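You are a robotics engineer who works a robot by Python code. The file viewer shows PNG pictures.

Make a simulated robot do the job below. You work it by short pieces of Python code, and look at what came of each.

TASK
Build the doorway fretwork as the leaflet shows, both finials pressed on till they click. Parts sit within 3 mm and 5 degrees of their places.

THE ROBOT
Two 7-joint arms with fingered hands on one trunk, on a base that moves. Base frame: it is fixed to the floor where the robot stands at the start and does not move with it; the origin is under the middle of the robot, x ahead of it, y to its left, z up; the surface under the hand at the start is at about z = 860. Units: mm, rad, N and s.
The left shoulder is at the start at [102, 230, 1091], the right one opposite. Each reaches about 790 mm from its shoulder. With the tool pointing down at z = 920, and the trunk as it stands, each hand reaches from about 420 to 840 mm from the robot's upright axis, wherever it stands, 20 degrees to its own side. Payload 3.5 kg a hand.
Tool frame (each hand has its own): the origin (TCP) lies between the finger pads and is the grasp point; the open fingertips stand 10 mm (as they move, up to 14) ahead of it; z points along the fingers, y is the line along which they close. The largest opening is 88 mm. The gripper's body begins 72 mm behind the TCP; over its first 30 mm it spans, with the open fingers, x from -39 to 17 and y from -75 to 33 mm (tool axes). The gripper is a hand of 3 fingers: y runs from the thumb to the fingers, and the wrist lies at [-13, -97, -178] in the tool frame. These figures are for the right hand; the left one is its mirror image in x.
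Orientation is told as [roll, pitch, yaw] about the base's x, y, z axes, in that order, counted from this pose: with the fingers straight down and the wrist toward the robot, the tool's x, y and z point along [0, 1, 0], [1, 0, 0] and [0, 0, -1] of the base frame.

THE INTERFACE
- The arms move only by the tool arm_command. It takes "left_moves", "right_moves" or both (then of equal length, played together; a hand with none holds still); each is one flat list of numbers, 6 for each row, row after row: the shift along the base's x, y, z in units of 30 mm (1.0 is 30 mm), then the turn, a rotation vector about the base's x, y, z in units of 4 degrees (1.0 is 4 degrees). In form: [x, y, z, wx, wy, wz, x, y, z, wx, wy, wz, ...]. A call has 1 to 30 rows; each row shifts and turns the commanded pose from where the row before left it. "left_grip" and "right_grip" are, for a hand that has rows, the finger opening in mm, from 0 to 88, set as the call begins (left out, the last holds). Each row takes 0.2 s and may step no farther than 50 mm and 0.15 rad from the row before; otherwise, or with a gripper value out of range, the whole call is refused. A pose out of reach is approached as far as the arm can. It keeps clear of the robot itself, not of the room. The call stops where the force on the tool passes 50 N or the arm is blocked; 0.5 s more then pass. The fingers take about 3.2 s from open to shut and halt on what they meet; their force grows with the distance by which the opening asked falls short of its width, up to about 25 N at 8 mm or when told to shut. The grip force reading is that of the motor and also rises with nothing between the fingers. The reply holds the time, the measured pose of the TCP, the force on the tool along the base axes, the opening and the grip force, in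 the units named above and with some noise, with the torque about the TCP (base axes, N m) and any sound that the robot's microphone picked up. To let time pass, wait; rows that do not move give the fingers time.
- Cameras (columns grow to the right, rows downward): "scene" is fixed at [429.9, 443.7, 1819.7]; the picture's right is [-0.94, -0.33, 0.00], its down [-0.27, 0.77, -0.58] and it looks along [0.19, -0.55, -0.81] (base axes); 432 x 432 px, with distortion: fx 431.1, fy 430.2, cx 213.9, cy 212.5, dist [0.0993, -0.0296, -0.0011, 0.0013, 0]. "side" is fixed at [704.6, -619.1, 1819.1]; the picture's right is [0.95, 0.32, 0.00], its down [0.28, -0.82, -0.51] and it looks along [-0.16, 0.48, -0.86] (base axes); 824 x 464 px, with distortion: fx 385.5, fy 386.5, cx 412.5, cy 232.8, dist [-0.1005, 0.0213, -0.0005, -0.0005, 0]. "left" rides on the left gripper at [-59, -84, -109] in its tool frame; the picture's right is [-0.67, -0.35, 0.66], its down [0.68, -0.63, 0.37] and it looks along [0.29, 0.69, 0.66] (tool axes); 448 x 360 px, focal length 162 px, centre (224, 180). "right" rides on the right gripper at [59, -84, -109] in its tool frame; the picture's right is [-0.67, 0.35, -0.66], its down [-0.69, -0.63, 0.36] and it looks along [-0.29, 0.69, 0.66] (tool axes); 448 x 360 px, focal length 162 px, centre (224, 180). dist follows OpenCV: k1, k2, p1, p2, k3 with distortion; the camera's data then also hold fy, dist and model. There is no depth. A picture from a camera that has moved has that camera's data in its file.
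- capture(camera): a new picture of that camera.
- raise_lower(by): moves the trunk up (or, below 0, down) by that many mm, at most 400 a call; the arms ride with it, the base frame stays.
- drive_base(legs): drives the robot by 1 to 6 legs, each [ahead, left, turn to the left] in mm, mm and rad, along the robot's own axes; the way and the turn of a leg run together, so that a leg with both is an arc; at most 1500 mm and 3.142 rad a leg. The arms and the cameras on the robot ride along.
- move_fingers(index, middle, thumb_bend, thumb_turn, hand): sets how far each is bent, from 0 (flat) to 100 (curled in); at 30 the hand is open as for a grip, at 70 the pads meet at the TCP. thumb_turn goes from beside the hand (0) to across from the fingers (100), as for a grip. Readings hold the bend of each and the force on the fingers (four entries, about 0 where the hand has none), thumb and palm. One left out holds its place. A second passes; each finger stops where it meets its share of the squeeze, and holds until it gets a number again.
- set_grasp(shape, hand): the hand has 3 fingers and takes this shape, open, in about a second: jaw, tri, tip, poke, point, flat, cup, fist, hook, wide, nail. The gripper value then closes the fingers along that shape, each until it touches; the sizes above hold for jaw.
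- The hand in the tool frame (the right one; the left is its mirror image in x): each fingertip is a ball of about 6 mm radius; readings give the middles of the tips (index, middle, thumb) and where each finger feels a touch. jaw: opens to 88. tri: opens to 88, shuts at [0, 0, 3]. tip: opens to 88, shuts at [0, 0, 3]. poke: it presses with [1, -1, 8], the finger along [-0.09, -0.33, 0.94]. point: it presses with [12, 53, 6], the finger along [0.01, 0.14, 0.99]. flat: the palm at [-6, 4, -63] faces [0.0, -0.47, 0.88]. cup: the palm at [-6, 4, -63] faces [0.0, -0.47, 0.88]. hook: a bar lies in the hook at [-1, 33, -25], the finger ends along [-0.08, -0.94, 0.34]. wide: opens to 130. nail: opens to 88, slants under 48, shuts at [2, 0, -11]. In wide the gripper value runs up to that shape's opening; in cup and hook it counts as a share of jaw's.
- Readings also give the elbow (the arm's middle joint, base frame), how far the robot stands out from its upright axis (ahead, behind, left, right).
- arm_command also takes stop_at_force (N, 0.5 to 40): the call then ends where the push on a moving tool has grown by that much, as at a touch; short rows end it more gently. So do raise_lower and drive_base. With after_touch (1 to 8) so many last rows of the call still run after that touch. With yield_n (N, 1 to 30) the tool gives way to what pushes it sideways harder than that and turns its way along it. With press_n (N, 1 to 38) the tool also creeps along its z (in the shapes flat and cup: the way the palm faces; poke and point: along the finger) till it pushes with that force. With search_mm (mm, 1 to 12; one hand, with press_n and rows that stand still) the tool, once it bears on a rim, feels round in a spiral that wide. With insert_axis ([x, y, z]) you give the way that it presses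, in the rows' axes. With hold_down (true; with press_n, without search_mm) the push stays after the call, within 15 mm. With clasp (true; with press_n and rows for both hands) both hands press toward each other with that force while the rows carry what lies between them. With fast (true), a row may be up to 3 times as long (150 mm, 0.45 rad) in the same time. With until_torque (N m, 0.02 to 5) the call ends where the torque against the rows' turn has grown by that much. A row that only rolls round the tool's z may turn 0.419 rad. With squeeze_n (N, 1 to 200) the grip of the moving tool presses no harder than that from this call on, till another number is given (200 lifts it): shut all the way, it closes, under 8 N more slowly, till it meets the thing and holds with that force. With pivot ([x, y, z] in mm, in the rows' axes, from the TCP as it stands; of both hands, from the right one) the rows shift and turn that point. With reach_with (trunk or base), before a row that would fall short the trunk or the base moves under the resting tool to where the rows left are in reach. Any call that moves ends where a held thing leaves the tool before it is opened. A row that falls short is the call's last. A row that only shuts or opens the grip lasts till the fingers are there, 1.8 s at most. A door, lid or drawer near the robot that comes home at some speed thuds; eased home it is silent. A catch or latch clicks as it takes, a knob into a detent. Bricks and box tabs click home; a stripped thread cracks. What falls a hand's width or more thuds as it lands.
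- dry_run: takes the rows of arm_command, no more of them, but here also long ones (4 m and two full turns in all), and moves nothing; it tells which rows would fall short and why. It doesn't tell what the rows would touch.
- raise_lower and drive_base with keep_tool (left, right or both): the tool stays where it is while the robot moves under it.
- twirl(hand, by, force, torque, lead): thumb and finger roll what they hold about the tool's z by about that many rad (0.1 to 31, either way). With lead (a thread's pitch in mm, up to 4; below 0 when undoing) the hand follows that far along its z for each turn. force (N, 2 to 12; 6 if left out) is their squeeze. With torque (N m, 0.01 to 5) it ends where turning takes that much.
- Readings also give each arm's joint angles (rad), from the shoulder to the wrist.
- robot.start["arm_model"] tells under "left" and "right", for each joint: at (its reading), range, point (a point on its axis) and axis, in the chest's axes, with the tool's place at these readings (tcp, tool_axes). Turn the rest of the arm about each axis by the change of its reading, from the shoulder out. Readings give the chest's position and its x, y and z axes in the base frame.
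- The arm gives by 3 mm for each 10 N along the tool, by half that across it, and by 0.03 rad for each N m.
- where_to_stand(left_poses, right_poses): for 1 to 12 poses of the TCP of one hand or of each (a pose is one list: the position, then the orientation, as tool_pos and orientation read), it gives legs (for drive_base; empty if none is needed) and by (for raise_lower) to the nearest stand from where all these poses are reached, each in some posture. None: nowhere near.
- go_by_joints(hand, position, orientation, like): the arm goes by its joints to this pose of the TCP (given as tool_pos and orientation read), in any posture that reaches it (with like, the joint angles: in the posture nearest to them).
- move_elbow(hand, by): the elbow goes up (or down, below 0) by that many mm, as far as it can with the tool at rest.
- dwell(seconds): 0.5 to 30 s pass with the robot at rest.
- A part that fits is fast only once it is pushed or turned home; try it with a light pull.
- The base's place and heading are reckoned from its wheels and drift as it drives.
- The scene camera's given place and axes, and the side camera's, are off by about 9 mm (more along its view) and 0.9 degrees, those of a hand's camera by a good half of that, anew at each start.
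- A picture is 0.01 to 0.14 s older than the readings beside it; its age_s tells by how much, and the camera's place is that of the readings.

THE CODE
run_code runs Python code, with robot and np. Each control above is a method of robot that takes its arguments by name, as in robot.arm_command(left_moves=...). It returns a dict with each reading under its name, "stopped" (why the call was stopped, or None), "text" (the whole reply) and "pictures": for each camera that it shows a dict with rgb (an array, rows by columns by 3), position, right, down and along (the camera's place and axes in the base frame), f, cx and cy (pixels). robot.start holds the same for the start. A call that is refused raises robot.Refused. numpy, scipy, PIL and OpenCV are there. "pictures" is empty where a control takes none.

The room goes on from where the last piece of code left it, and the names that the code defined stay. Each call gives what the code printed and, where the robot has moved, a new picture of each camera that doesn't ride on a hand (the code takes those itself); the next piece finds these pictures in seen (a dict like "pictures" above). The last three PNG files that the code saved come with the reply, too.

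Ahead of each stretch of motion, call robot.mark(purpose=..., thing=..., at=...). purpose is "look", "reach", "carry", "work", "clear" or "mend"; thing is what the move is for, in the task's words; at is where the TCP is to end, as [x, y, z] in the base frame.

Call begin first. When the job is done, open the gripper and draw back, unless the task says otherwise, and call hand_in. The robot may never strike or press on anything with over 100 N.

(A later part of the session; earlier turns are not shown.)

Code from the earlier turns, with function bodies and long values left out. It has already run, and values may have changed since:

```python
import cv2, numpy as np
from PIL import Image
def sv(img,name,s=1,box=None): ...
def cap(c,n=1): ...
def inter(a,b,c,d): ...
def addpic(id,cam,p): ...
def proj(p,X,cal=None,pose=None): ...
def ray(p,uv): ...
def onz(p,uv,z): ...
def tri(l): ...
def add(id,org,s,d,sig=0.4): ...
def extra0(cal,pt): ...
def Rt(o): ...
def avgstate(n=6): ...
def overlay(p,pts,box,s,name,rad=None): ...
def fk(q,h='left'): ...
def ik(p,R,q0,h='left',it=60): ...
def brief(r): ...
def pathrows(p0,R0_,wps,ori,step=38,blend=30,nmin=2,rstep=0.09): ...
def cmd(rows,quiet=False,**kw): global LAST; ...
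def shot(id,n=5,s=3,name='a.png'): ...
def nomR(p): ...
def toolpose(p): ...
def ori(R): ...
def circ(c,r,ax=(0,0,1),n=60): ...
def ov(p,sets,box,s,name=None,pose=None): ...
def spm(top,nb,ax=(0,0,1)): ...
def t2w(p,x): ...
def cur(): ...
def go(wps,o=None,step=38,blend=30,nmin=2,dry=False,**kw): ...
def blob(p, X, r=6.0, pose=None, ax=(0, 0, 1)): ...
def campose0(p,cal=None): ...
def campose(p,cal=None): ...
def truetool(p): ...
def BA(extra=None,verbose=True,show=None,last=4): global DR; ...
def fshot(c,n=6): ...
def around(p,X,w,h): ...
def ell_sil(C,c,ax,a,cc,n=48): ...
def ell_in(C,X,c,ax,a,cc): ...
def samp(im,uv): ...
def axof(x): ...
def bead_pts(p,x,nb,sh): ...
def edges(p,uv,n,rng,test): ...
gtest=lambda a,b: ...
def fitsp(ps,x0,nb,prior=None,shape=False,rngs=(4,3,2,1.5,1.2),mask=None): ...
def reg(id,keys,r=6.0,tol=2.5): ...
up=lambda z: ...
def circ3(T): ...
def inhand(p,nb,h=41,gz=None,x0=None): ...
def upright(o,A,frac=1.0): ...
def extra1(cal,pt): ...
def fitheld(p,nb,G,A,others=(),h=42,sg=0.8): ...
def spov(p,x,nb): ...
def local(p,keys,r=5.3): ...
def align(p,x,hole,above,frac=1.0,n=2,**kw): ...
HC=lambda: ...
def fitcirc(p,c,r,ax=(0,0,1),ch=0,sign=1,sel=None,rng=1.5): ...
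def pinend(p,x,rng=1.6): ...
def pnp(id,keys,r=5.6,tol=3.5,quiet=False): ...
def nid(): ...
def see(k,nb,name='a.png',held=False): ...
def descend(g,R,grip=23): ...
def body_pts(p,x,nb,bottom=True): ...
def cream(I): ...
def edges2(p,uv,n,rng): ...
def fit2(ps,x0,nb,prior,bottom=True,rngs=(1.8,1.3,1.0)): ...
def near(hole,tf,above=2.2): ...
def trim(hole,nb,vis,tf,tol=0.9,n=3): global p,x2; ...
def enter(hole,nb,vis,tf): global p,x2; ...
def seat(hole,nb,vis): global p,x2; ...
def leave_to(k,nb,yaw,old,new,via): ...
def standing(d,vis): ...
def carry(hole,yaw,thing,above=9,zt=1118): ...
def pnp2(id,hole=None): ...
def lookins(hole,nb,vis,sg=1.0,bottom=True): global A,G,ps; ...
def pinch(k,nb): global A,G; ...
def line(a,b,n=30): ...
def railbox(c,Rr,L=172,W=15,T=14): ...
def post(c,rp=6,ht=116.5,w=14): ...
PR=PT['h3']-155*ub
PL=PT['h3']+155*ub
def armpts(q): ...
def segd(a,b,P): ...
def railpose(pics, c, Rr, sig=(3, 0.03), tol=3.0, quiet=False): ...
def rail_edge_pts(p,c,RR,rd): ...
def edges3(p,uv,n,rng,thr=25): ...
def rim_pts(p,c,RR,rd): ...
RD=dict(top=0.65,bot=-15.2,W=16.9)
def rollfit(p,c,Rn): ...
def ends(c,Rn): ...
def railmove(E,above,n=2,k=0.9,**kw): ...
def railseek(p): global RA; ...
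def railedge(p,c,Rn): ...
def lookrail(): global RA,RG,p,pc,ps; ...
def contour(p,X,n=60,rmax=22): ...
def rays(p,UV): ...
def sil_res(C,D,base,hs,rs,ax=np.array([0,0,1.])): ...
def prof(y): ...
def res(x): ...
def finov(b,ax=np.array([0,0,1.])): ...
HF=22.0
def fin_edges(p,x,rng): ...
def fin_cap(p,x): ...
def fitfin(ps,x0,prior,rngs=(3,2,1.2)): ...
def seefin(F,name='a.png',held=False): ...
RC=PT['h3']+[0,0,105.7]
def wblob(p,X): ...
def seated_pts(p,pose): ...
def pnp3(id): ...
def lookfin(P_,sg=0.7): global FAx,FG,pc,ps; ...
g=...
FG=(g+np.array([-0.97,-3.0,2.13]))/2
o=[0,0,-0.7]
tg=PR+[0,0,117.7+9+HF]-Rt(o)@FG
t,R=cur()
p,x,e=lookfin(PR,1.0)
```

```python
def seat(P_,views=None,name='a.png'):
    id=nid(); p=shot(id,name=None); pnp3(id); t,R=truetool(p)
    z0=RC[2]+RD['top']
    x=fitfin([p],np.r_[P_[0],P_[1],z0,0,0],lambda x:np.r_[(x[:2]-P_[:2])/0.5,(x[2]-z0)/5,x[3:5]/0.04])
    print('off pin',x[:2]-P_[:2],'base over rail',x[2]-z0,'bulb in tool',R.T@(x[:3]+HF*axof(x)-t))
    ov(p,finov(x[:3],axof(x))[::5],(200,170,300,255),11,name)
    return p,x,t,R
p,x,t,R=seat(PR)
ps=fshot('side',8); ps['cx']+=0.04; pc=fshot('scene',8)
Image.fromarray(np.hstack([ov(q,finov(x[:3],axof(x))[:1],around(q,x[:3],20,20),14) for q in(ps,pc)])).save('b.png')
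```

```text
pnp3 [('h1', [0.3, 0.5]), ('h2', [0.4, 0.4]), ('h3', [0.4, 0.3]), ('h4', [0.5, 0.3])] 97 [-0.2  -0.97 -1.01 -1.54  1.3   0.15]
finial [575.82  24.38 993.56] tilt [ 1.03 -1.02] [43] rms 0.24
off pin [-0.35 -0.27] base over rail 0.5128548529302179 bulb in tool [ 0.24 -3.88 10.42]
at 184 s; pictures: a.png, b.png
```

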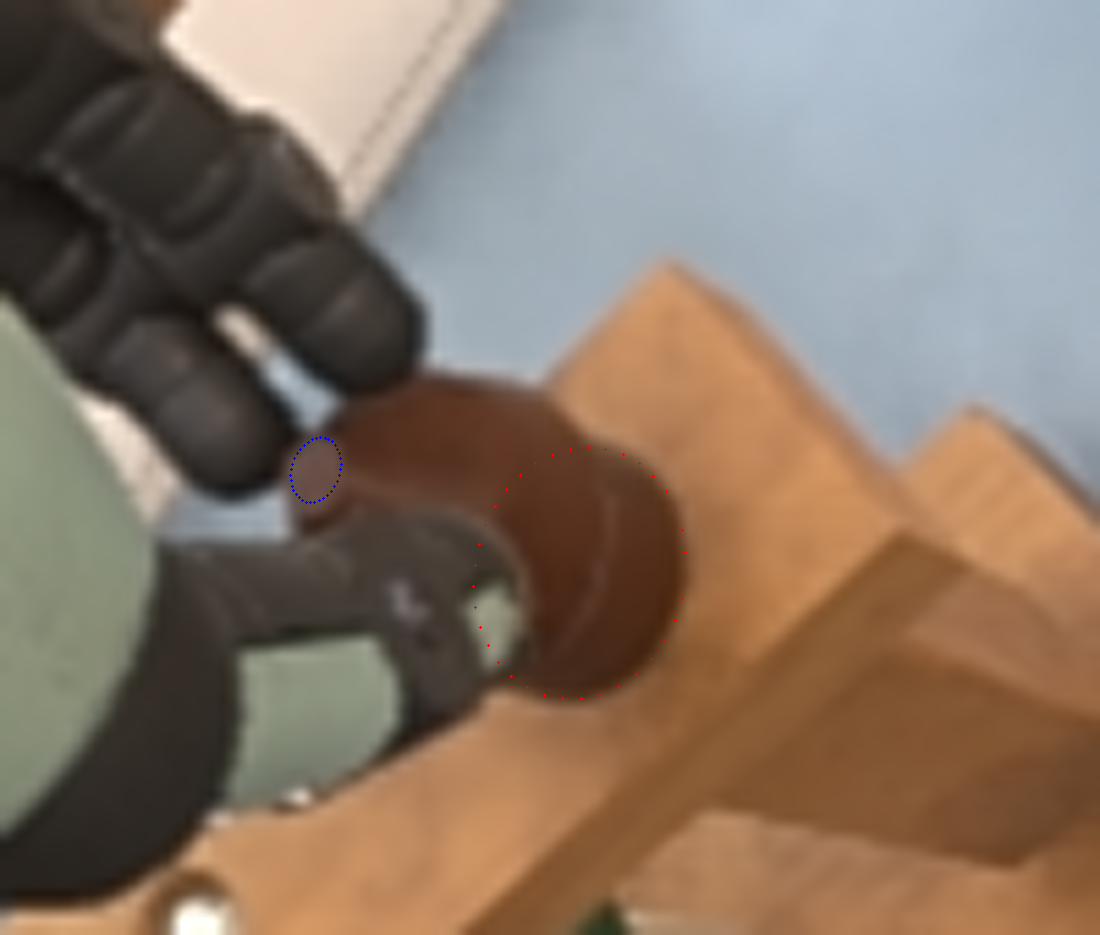

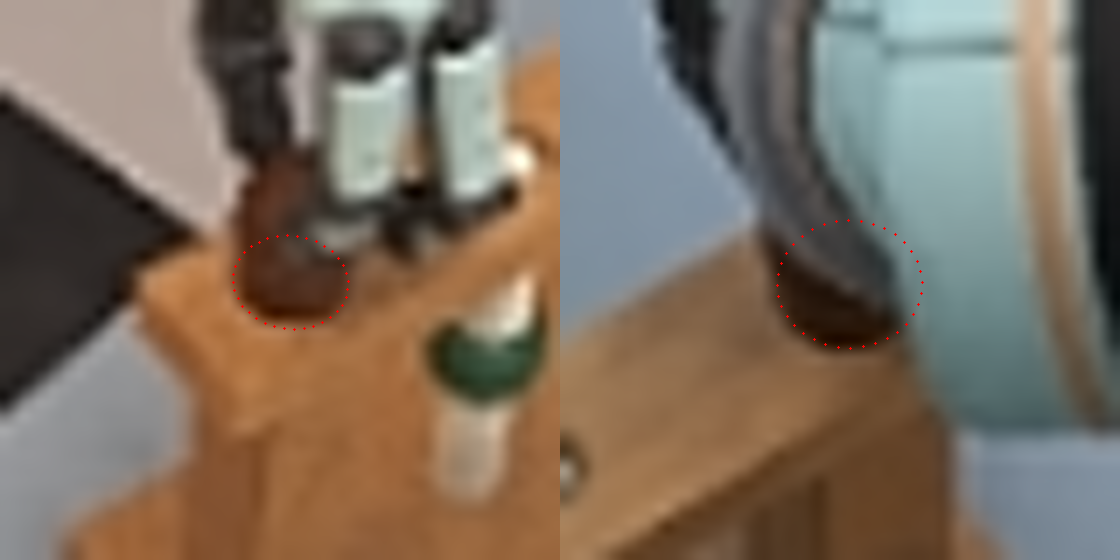

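```python
robot.mark(purpose="work", thing="finial", at=[578.9,23.3,1016.5])
r=cmd([[0]*6],left_grip=30)
p,x,t,R=seat(PR)
g=R.T@(x[:3]+HF*axof(x)-t); d=R@(g-np.array([-1.0,-3.0,1.0])); d[:2]*=0.6; print(d)
r=cmd([np.r_[d/2/30,0,0,0]]*2,stop_at_force=3)
p,x,t,R=seat(PR)
g=R.T@(x[:3]+HF*axof(x)-t)
if abs(g[0]+1)<1.6 and abs(g[1]+3)<2 and -1.5<g[2]<2.2:
    r=cmd([[0]*6],left_grip=10,squeeze_n=10)
    p,x,t,R=seat(PR,name='b.png')
```

```text
t 186.0 stop None pos [578.8, 22.6, 1026.6] ori [-0.004, -0.003, -0.708] F [-0.6, -0.1, -0.4] T [-0.03, 0.01, -0.04] open 29.9 gf 0.0 ff [0.1, 0.0, 0.0, 0.1, 0.1, 0.0] tips [[-5.3, 20.1, 2.5], [10.8, 19.8, 3.4], [0.6, -22.2, 2.3]]
   * left_mean force: [-0.31, 0.25, 1.15]
   * right_mean force: [-0.02, -0.07, -0.1]
   * left joints allow a turn about the tool's z of: [0.873, -1.92]
pnp3 [('h1', [0.3, 0.3]), ('h2', [0.3, 0.5]), ('h3', [0.4, 0.2]), ('h4', [0.7, 0.5])] 92 [ 0.03 -0.69 -1.14 -1.44  1.44  0.39]
finial [575.85  24.37 993.62] tilt [ 0.78 -0.18] [53] rms 0.19
off pin [-0.33 -0.28] base over rail 0.5812748762492674 bulb in tool [-0.26 -3.72 10.32]
[-0.05  0.58 -9.33]
t 186.8 stop None pos [578.8, 24.5, 1015.1] ori [-0.004, -0.003, -0.708] F [-0.5, -0.1, 0.1] T [-0.02, 0.01, -0.01] open 30.4 gf 0.1 ff [0.0, 0.1, 0.0, 0.0, 0.1, 0.0] tips [[-5.3, 20.1, 2.5], [9.9, 20.5, 3.3], [0.6, -22.2, 2.3]]
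   * left joints allow a turn about the tool's z of: [0.873, -1.92]
pnp3 [('h1', [0.3, 0.3]), ('h2', [0.3, 0.7]), ('h3', [0.2, 0.3]), ('h4', [0.6, 0.1])] 85 [ 0.77 -1.2   0.15 -0.86 -1.08 -0.45]
finial [575.83  24.25 993.65] tilt [0.4  0.32] [45] rms 0.2
off pin [-0.35 -0.4 ] base over rail 0.61045923827146 bulb in tool [-2.34 -3.09 -0.76]
t 188.1 stop None pos [578.7, 24.3, 1015.5] ori [-0.004, -0.003, -0.708] F [0.1, 0.0, 1.3] T [0.04, -0.01, -0.01] open 20.3 gf 8.1 ff [4.1, 2.1, 0.0, 0.1, 6.2, 0.1] tips [[-4.7, 16.0, 3.4], [9.1, 13.1, 3.2], [0.2, -17.2, 1.7]]
   * left_mean force: [0.37, 0.02, 0.5]
   * left_touch: [[-3.6, 11.3, 4.0], [7.0, 10.2, 4.1], [0.4, -11.9, 2.7]]
   * right_mean force: [-0.14, 0.05, -0.03]
   * left joints allow a turn about the tool's z of: [0.873, -1.92]
pnp3 [('h1', [0.4, 0.2]), ('h2', [0.3, 0.8]), ('h3', [0.2, 0.3]), ('h4', [0.6, 0.2])] 93 [ 0.75 -1.23  0.1  -1.1  -0.82 -0.39]
finial [575.84  24.28 993.55] tilt [ 0.47 -0.74] [36] rms 0.23
off pin [-0.34 -0.37] base over rail 0.5107945450122315 bulb in tool [-2.32 -2.85 -0.23]
at 188 s; pictures: scene, side, a.png, b.png
```

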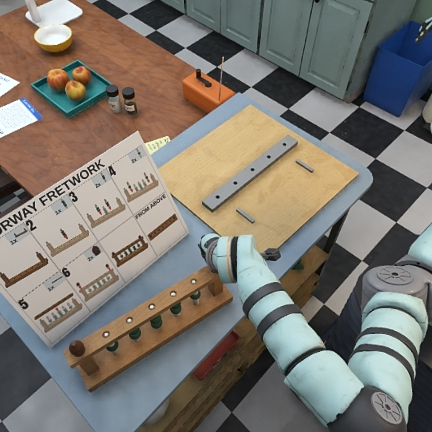

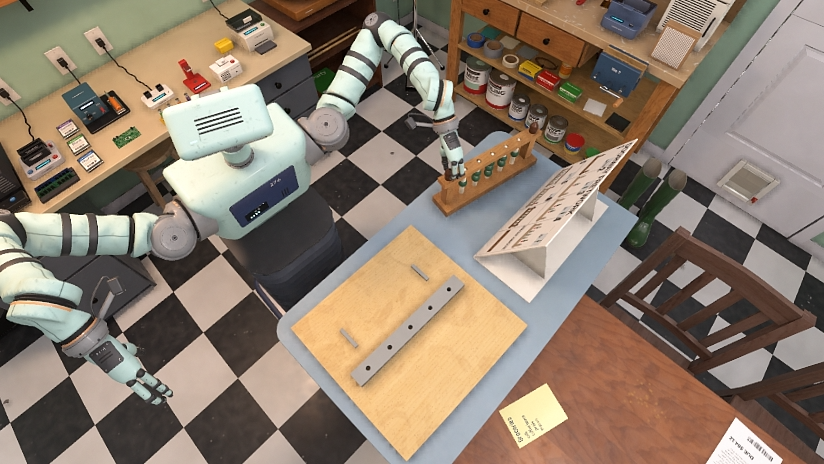

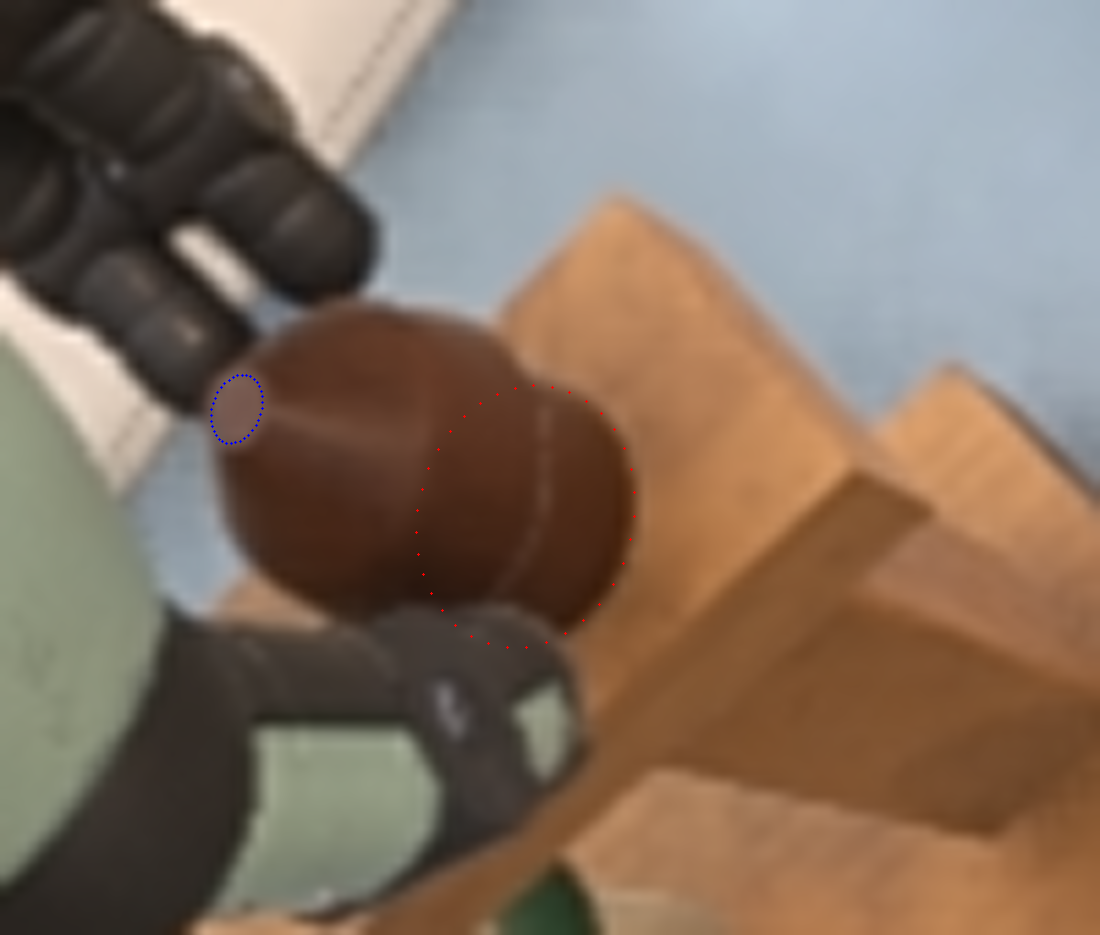

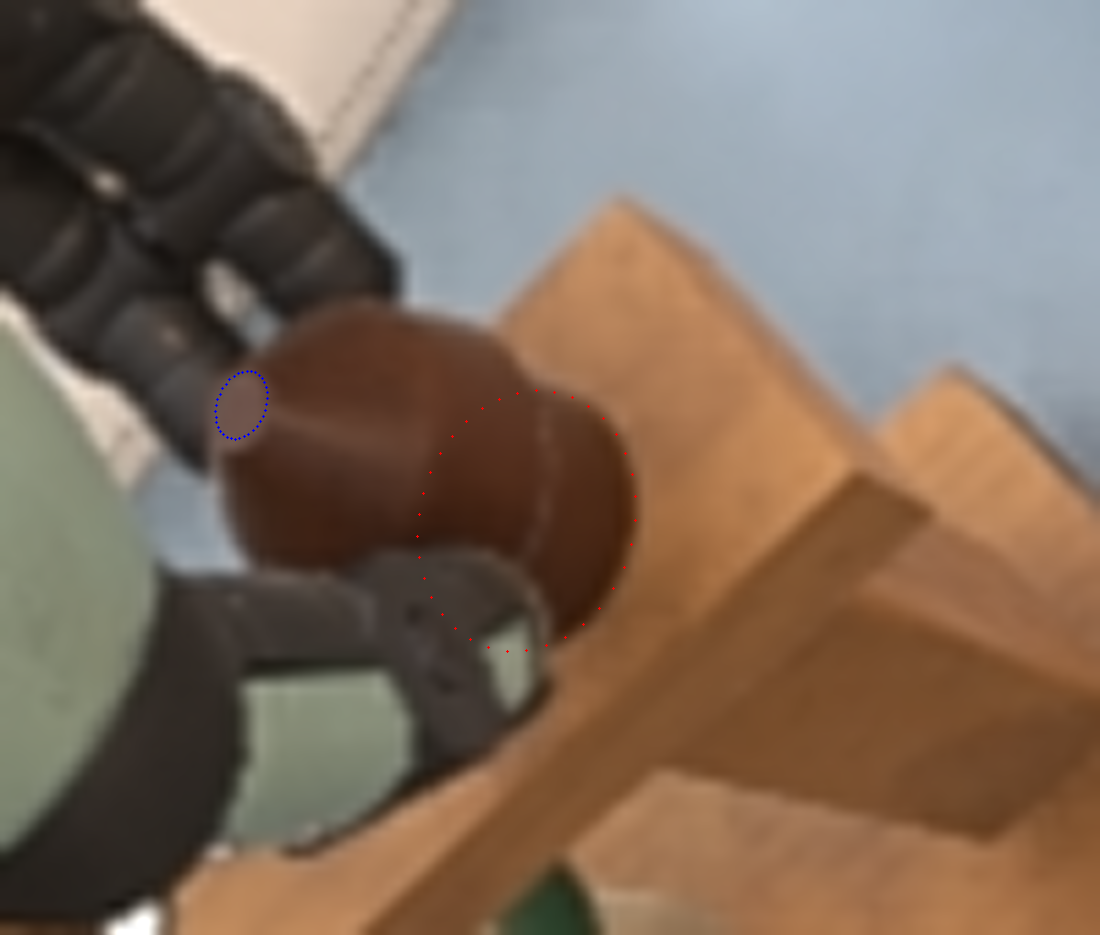

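```python
r=cmd([[0,0,0.8/30,0,0,0]]*2+[[0]*6]*2)
p,x,t,R=seat(PR)
```

```text
t 189.0 stop None pos [580.6, 24.2, 1015.8] ori [-0.004, -0.003, -0.708] F [1.1, 2.0, 0.0] T [0.0, 0.0, 0.0] open 19.2 gf 10.5 ff [5.1, 2.9, 0.1, 0.0, 7.9, 0.0] tips [[-4.4, 15.2, 3.1], [9.1, 13.1, 3.2], [-0.6, -15.9, 2.3]]
   * left_mean force: [1.11, 2.35, -0.39]
   * left_touch: [[-5.0, 12.4, 3.8], [7.0, 9.6, 4.0], [0.5, -12.9, 2.6]]
   * right_mean force: [-0.15, -0.35, -0.25]
   * left joints allow a turn about the tool's z of: [0.873, -1.92]
pnp3 [('h1', [0.4, 0.3]), ('h2', [0.4, 0.8]), ('h3', [0.3, 0.3]), ('h4', [0.6, 0.3])] 100 [ 0.69 -0.57 -0.92 -1.38  0.65  0.01]
finial [575.85  24.21 993.39] tilt [ 0.43 -0.57] [36] rms 0.21
off pin [-0.33 -0.44] base over rail 0.3458506746567309 bulb in tool [-1.69 -2.72  0.47]
at 189 s; pictures: scene, side, a.png
```

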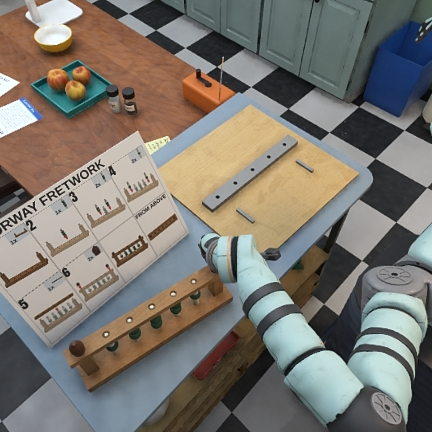

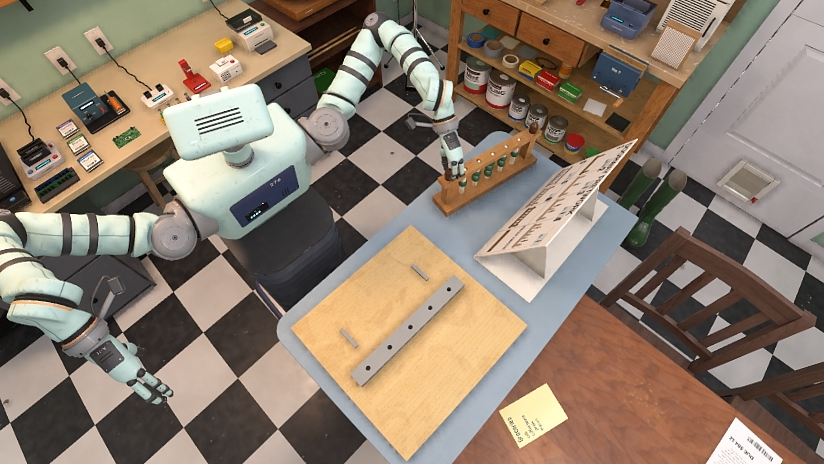

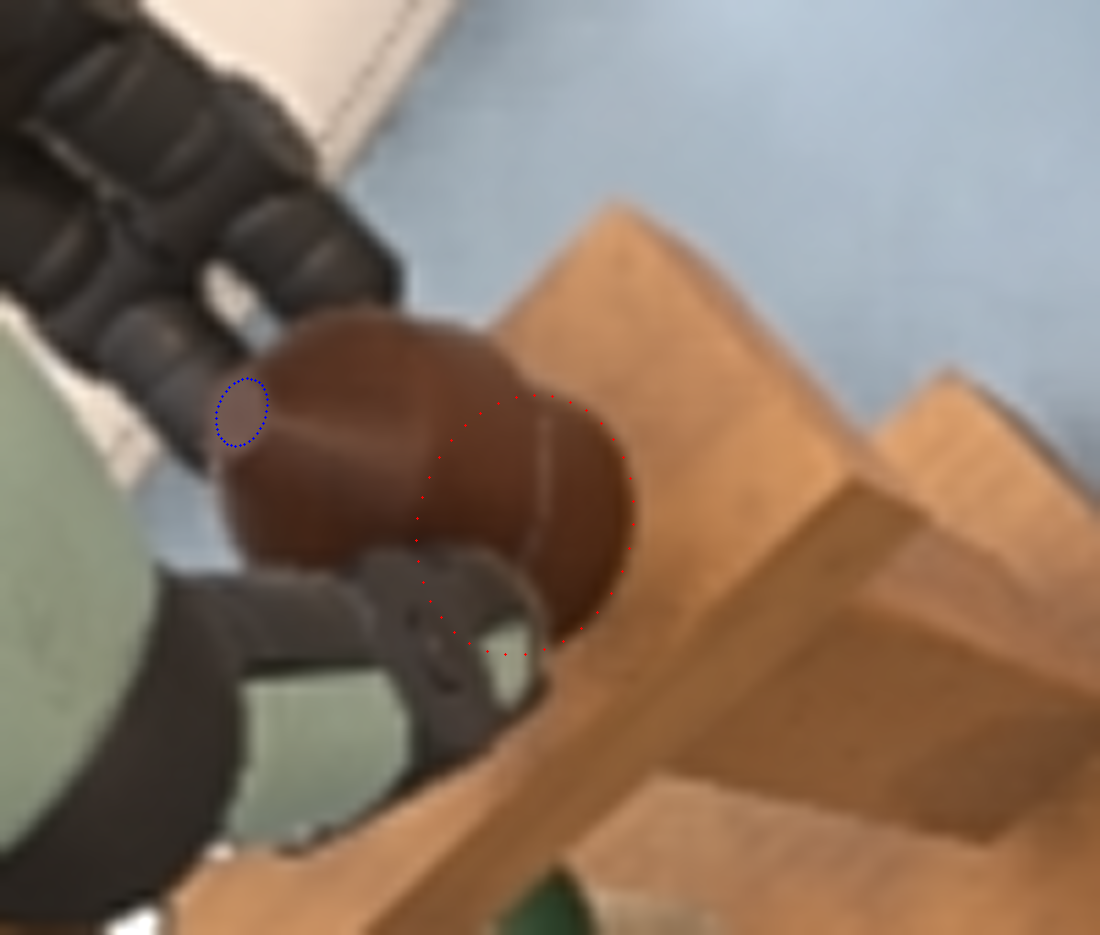

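```python
r=cmd([[0.1/30,0.3/30,1.3/30,0,0,0]]+[[0]*6]*2)
p,x,t,R=seat(PR)
```

```text
t 189.7 stop None pos [580.1, 23.8, 1017.4] ori [-0.006, -0.002, -0.708] F [-0.9, 1.4, -2.3] T [0.0, -0.01, 0.03] open 18.5 gf 10.6 ff [4.8, 2.4, 0.0, 0.0, 7.9, 0.1] tips [[-4.4, 15.2, 3.1], [9.1, 13.1, 3.2], [-0.6, -15.9, 2.3]]
   * left_mean force: [-1.07, 1.13, -2.0]
   * left_touch: [[-4.4, 12.7, 3.8], [7.7, 10.0, 5.3], [0.0, -11.8, 2.9]]
   * right_mean force: [-0.21, 0.47, 0.18]
   * left joints allow a turn about the tool's z of: [0.873, -1.92]
pnp3 [('h1', [0.3, 0.4]), ('h2', [0.5, 0.3]), ('h3', [0.1, 0.7]), ('h4', [0.7, 0.1])] 94 [ 0.34 -0.18 -0.52 -0.42  0.1  -0.23]
finial [576.12  24.61 993.9 ] tilt [-0.71  0.1 ] [38] rms 0.19
off pin [-0.06 -0.03] base over rail 0.855078782991086 bulb in tool [-2.51 -3.89 -0.05]
at 190 s; pictures: scene, side, a.png
```

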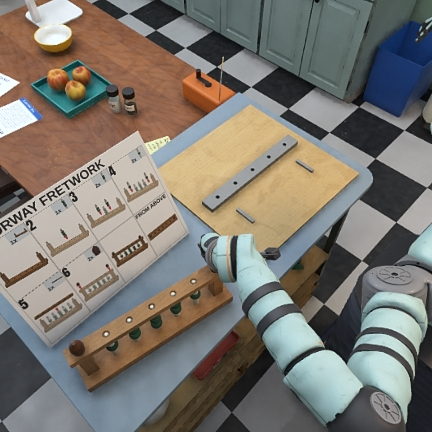

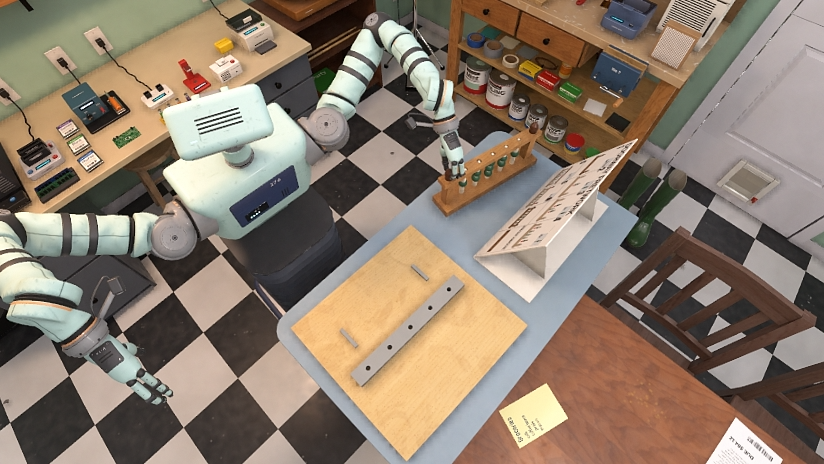

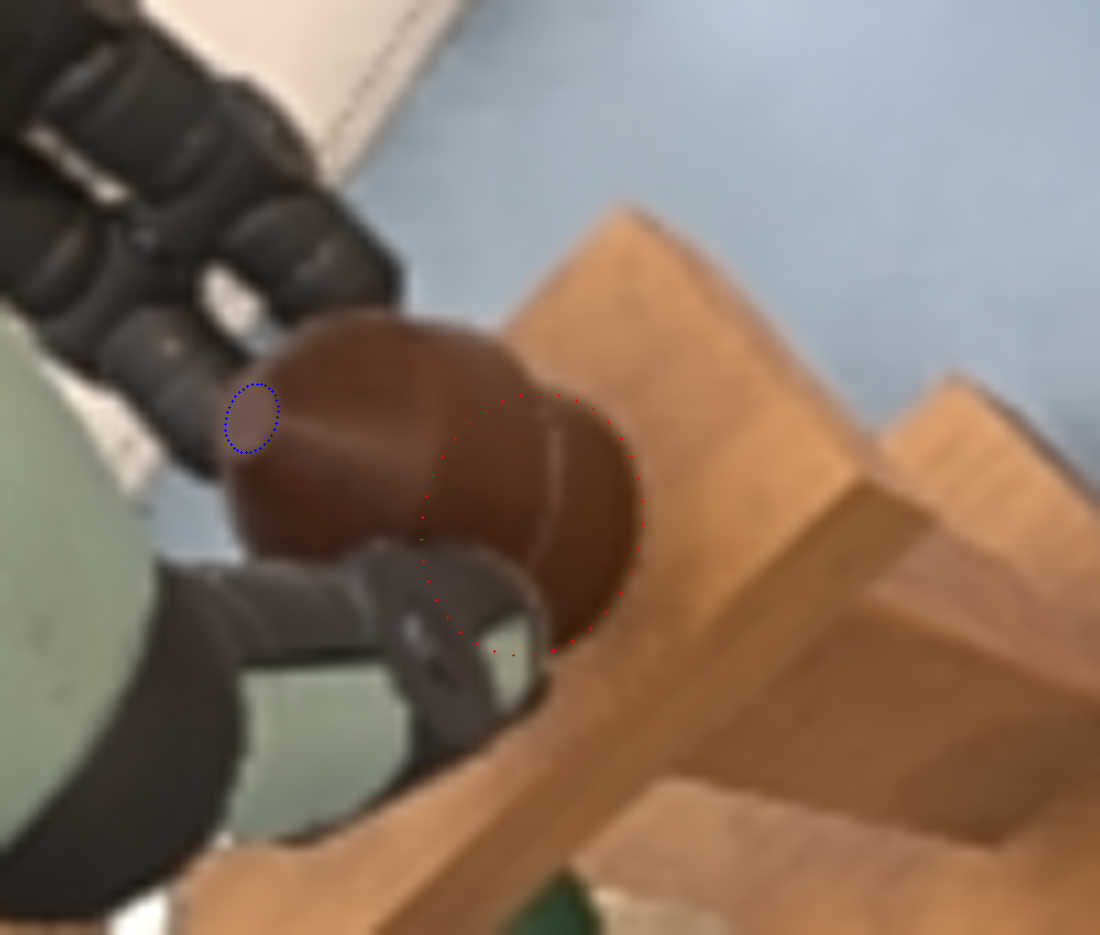

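```python
robot.mark(purpose="clear", thing="finial", at=[490,-70,1130])
r=cmd([[0]*6],left_grip=44)
p,x,t,R=seat(PR,name='c.png')
t,R=cur()
r=go([t+[0,0,70],[490,-70,1130]],[0,0,-0.7],step=36,blend=34,left_grip=70)
ps=fshot('side',12); ps['cx']+=0.04; pc=fshot('scene',12)
sv(pc['rgb'],'a.png',6,(50,240,250,400)); sv(ps['rgb'],'b.png',8,(420,110,555,225))
pl=shot(nid(),name=None); sv(pl['rgb'],'c.png',2)
```

```text
t 191.1 stop None pos [579.9, 23.5, 1018.1] ori [-0.004, -0.003, -0.708] F [0.7, -0.7, -0.9] T [0.0, 0.01, 0.02] open 43.1 gf 0.0 ff [0.0, 0.1, 0.1, 0.1, 0.1, 0.0] tips [[-4.7, 27.1, 2.4], [9.4, 26.8, 2.6], [0.1, -28.7, 3.4]]
   * left_mean force: [-0.47, 0.51, -0.67]
   * right_mean force: [-0.08, 0.01, 0.06]
   * left joints allow a turn about the tool's z of: [0.873, -1.92]
pnp3 [('h1', [0.3, 0.5]), ('h2', [0.4, 0.3]), ('h3', [0.4, 0.5]), ('h4', [0.5, 0.2])] 86 [ 0.47 -1.03 -0.95 -2.07  1.06  0.26]
finial [575.57  24.52 994.13] tilt [ 0.26 -0.49] [65] rms 0.23
off pin [-0.6  -0.13] base over rail 1.0841222850193617 bulb in tool [-2.03 -4.27  1.26]
t 193.2 stop None pos [489.6, -71.5, 1130.3] ori [0.002, -0.001, -0.696] F [-0.6, 0.3, -0.3] T [-0.01, -0.01, -0.01] open 69.7 gf 0.1 ff [0.0, 0.0, 0.0, 0.1, 0.0, 0.0] tips [[-5.7, 40.3, 3.0], [8.9, 40.7, 3.0], [0.3, -43.0, 2.8]]
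   * left joints allow a turn about the tool's z of: [0.698, -1.396]
   cam-derived [ 489.32  -72.83 1130.89] [0.0013, -0.0014, -0.6937] aim [ 490  -70 1130]
at 193 s; pictures: scene, side, a.png, b.png, c.png
```

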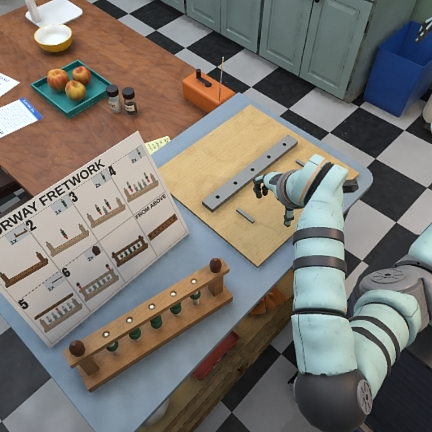

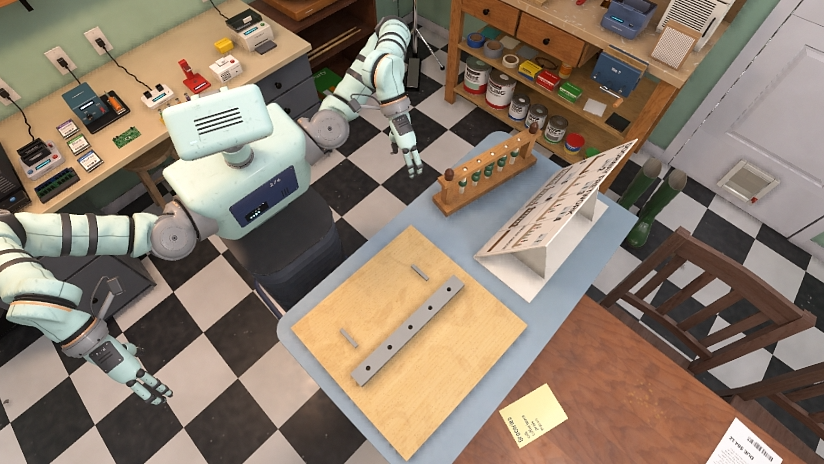

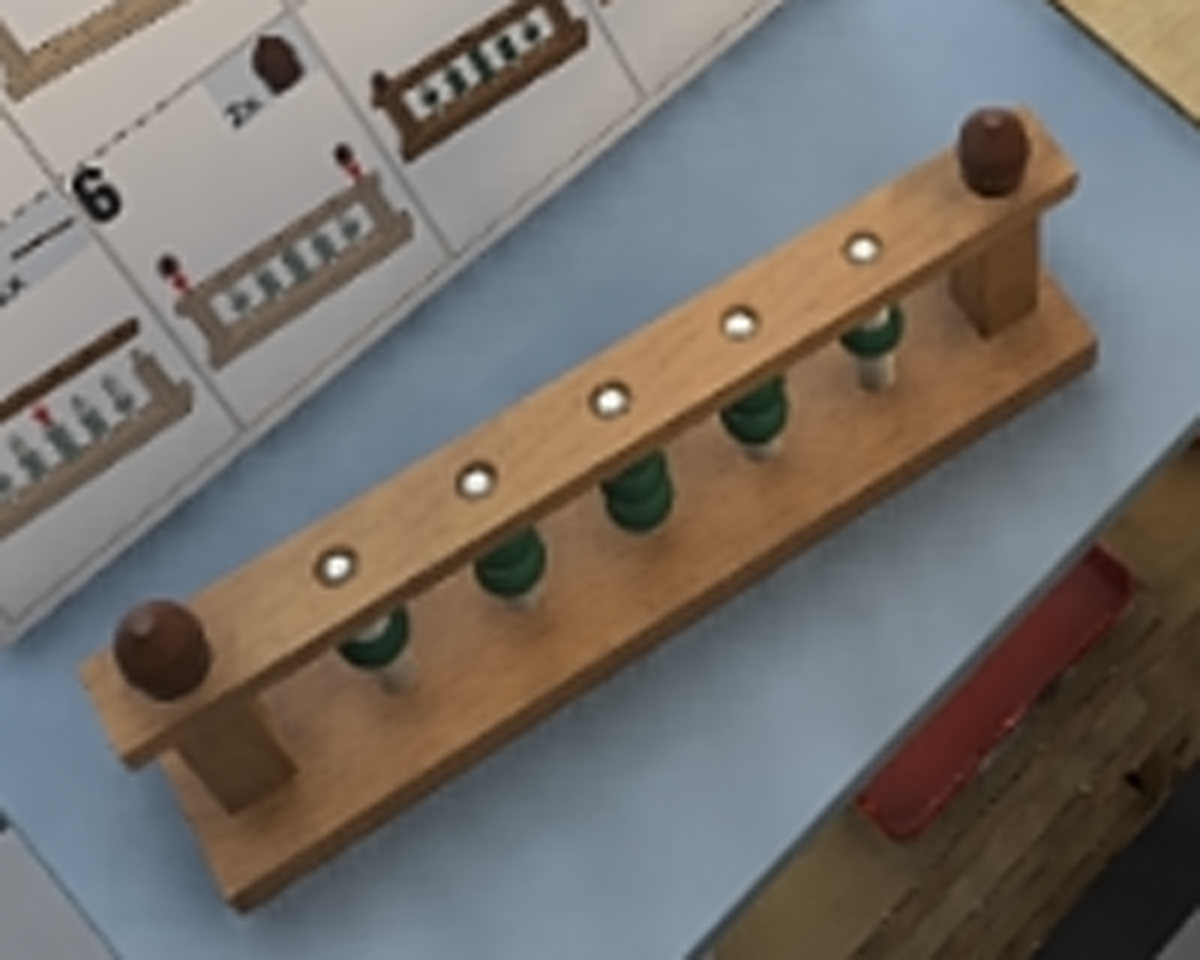

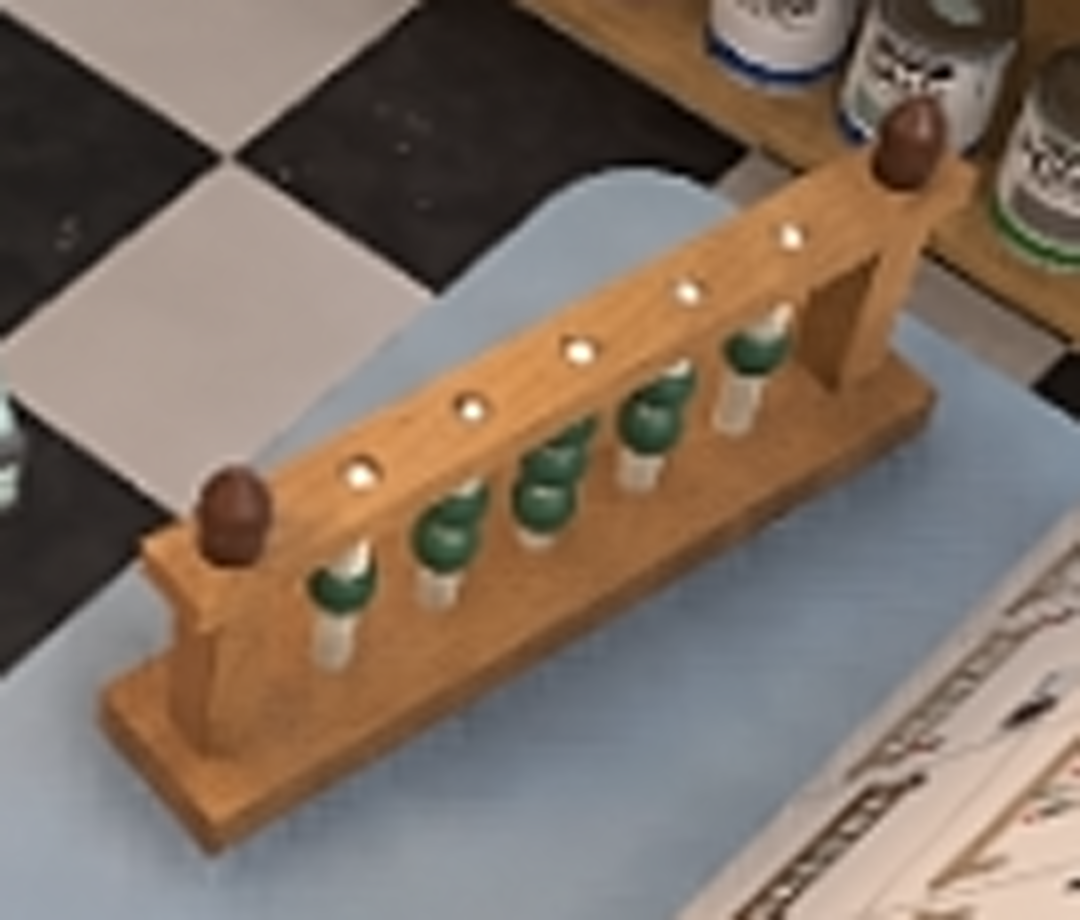

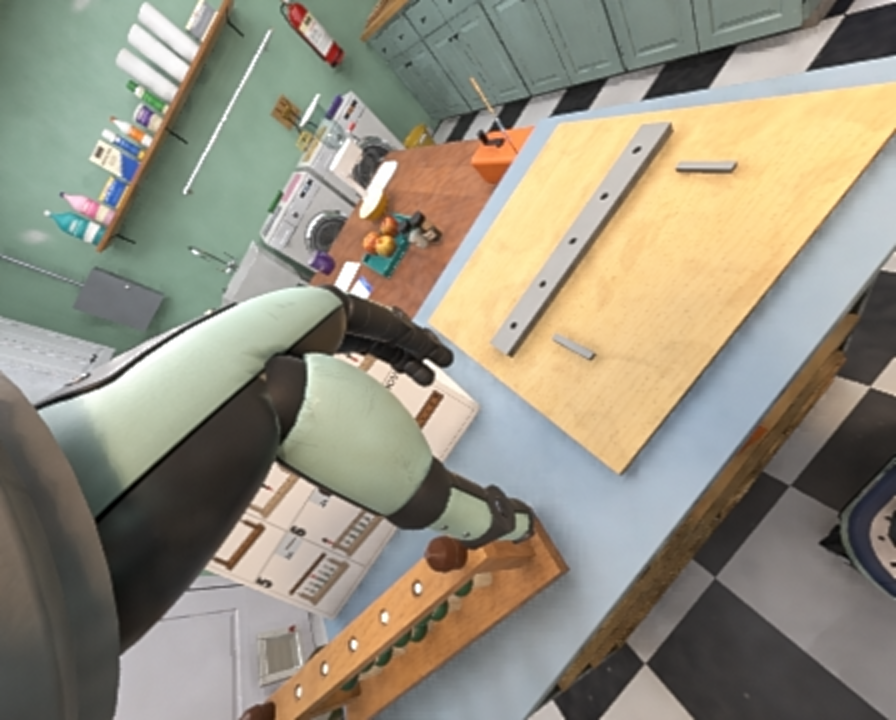

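```python
z0=RC[2]+RD['top']; ims=[]
for nm,P_ in (('left',PL),('right',PR)):
    try:
        x=fitfin([ps,pc],np.r_[P_[0],P_[1],z0,0,0],lambda x:np.r_[(x[:2]-P_[:2])/1.0,(x[2]-z0)/5,x[3:5]/0.05])
        print(nm,'off pin',x[:2]-P_[:2],'over rail',x[2]-z0)
    except Exception as ex: print(ex)
    b=np.r_[P_[0],P_[1],z0]
    ims.append(np.hstack([ov(q,finov(b,np.array([0,0,1.])),around(q,b+[0,0,15],16,16),14) for q in(ps,pc)]))
Image.fromarray(np.vstack(ims)).save('a.png')
s0=robot.start['pictures']
Image.fromarray(np.hstack([s0['scene']['rgb'],pc['rgb'].astype(np.uint8)])).resize((1728,864)).save('b.png')
```

```text
finial [761.97 272.98 993.4 ] tilt [0.66 0.19] [72, 58] rms 0.08
left off pin [-0.1   0.25] over rail 0.35951204598279674
finial [575.98  24.83 994.01] tilt [-0.55  1.37] [81, 65] rms 0.09
right off pin [-0.2   0.18] over rail 0.96596817181387
at 193 s; pictures: a.png, b.png
```

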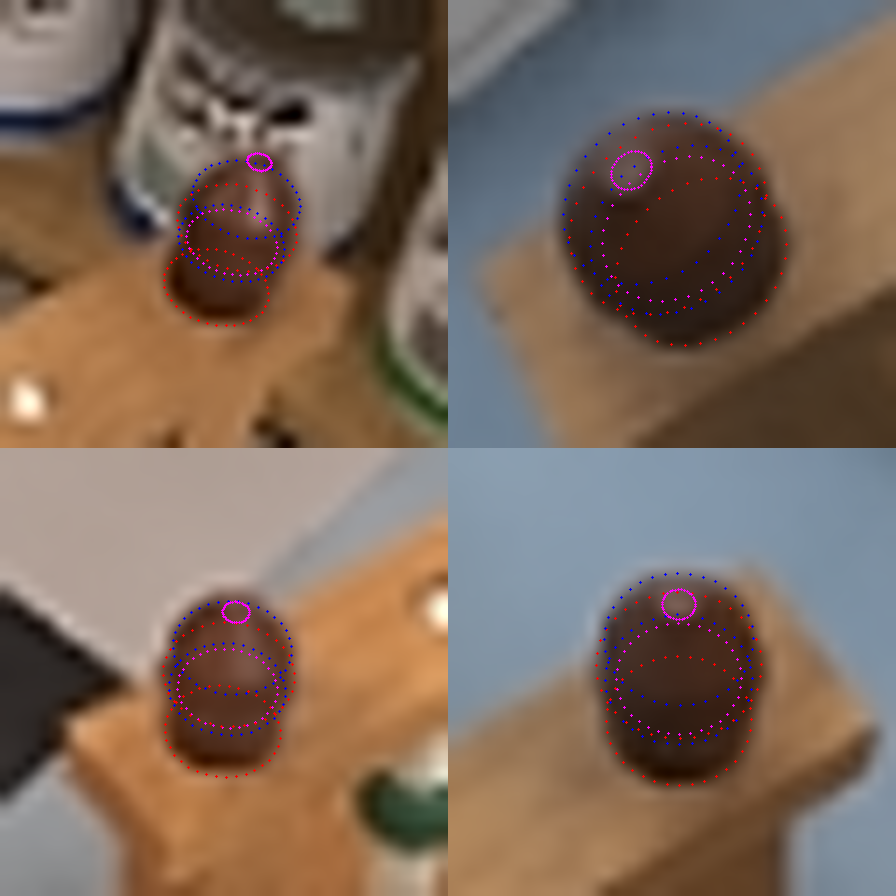

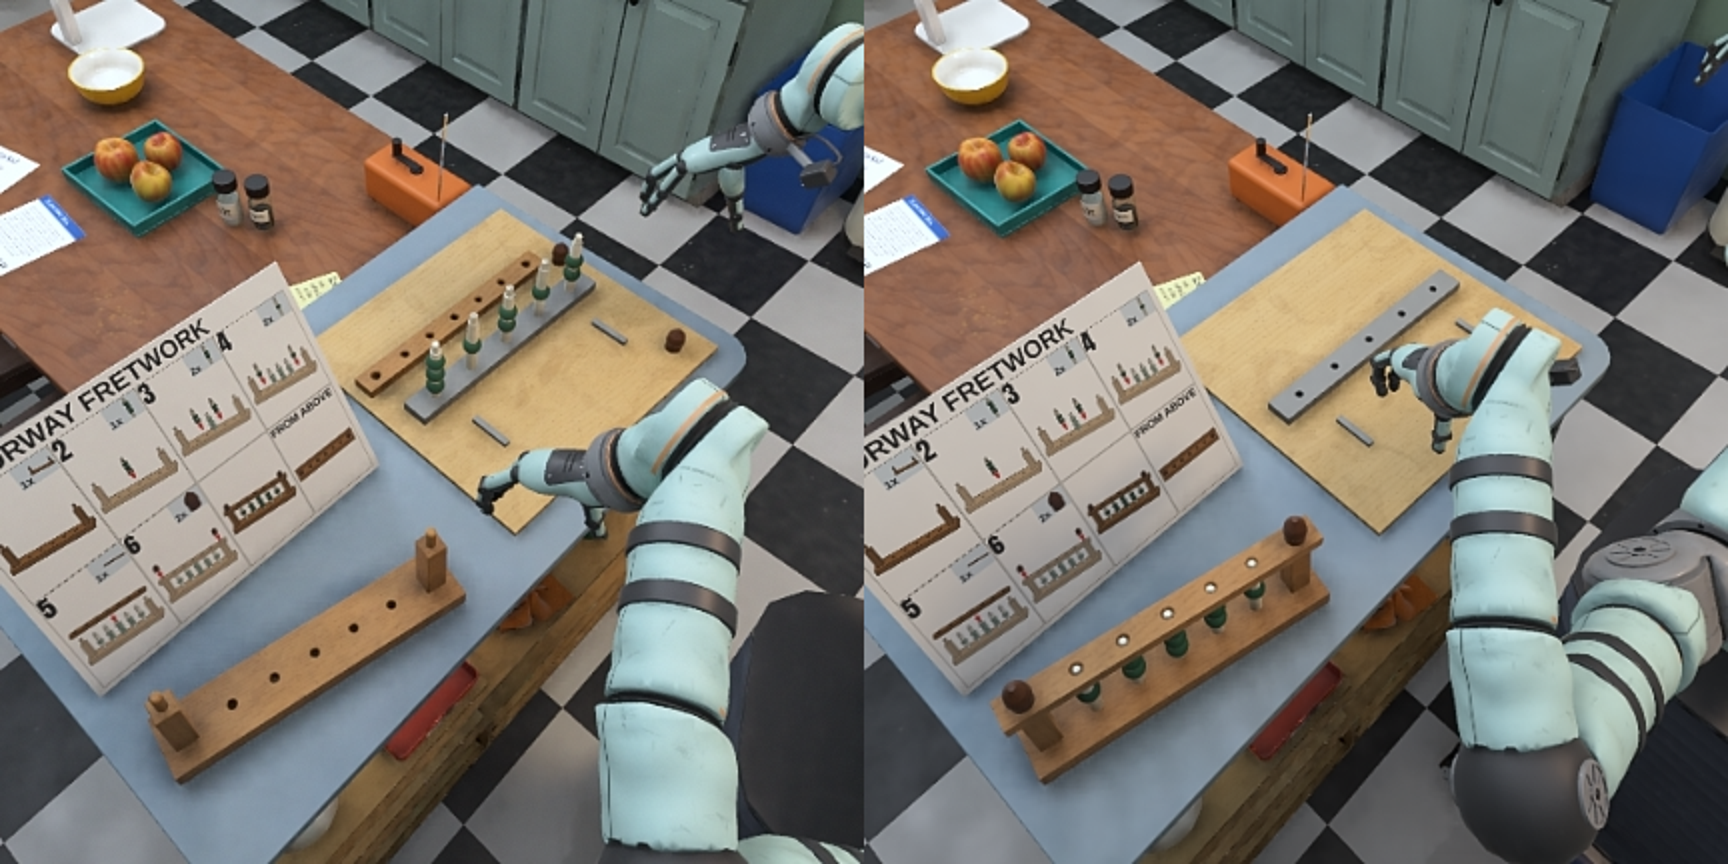

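Request:
hand_in()

```text
Handed in.
```

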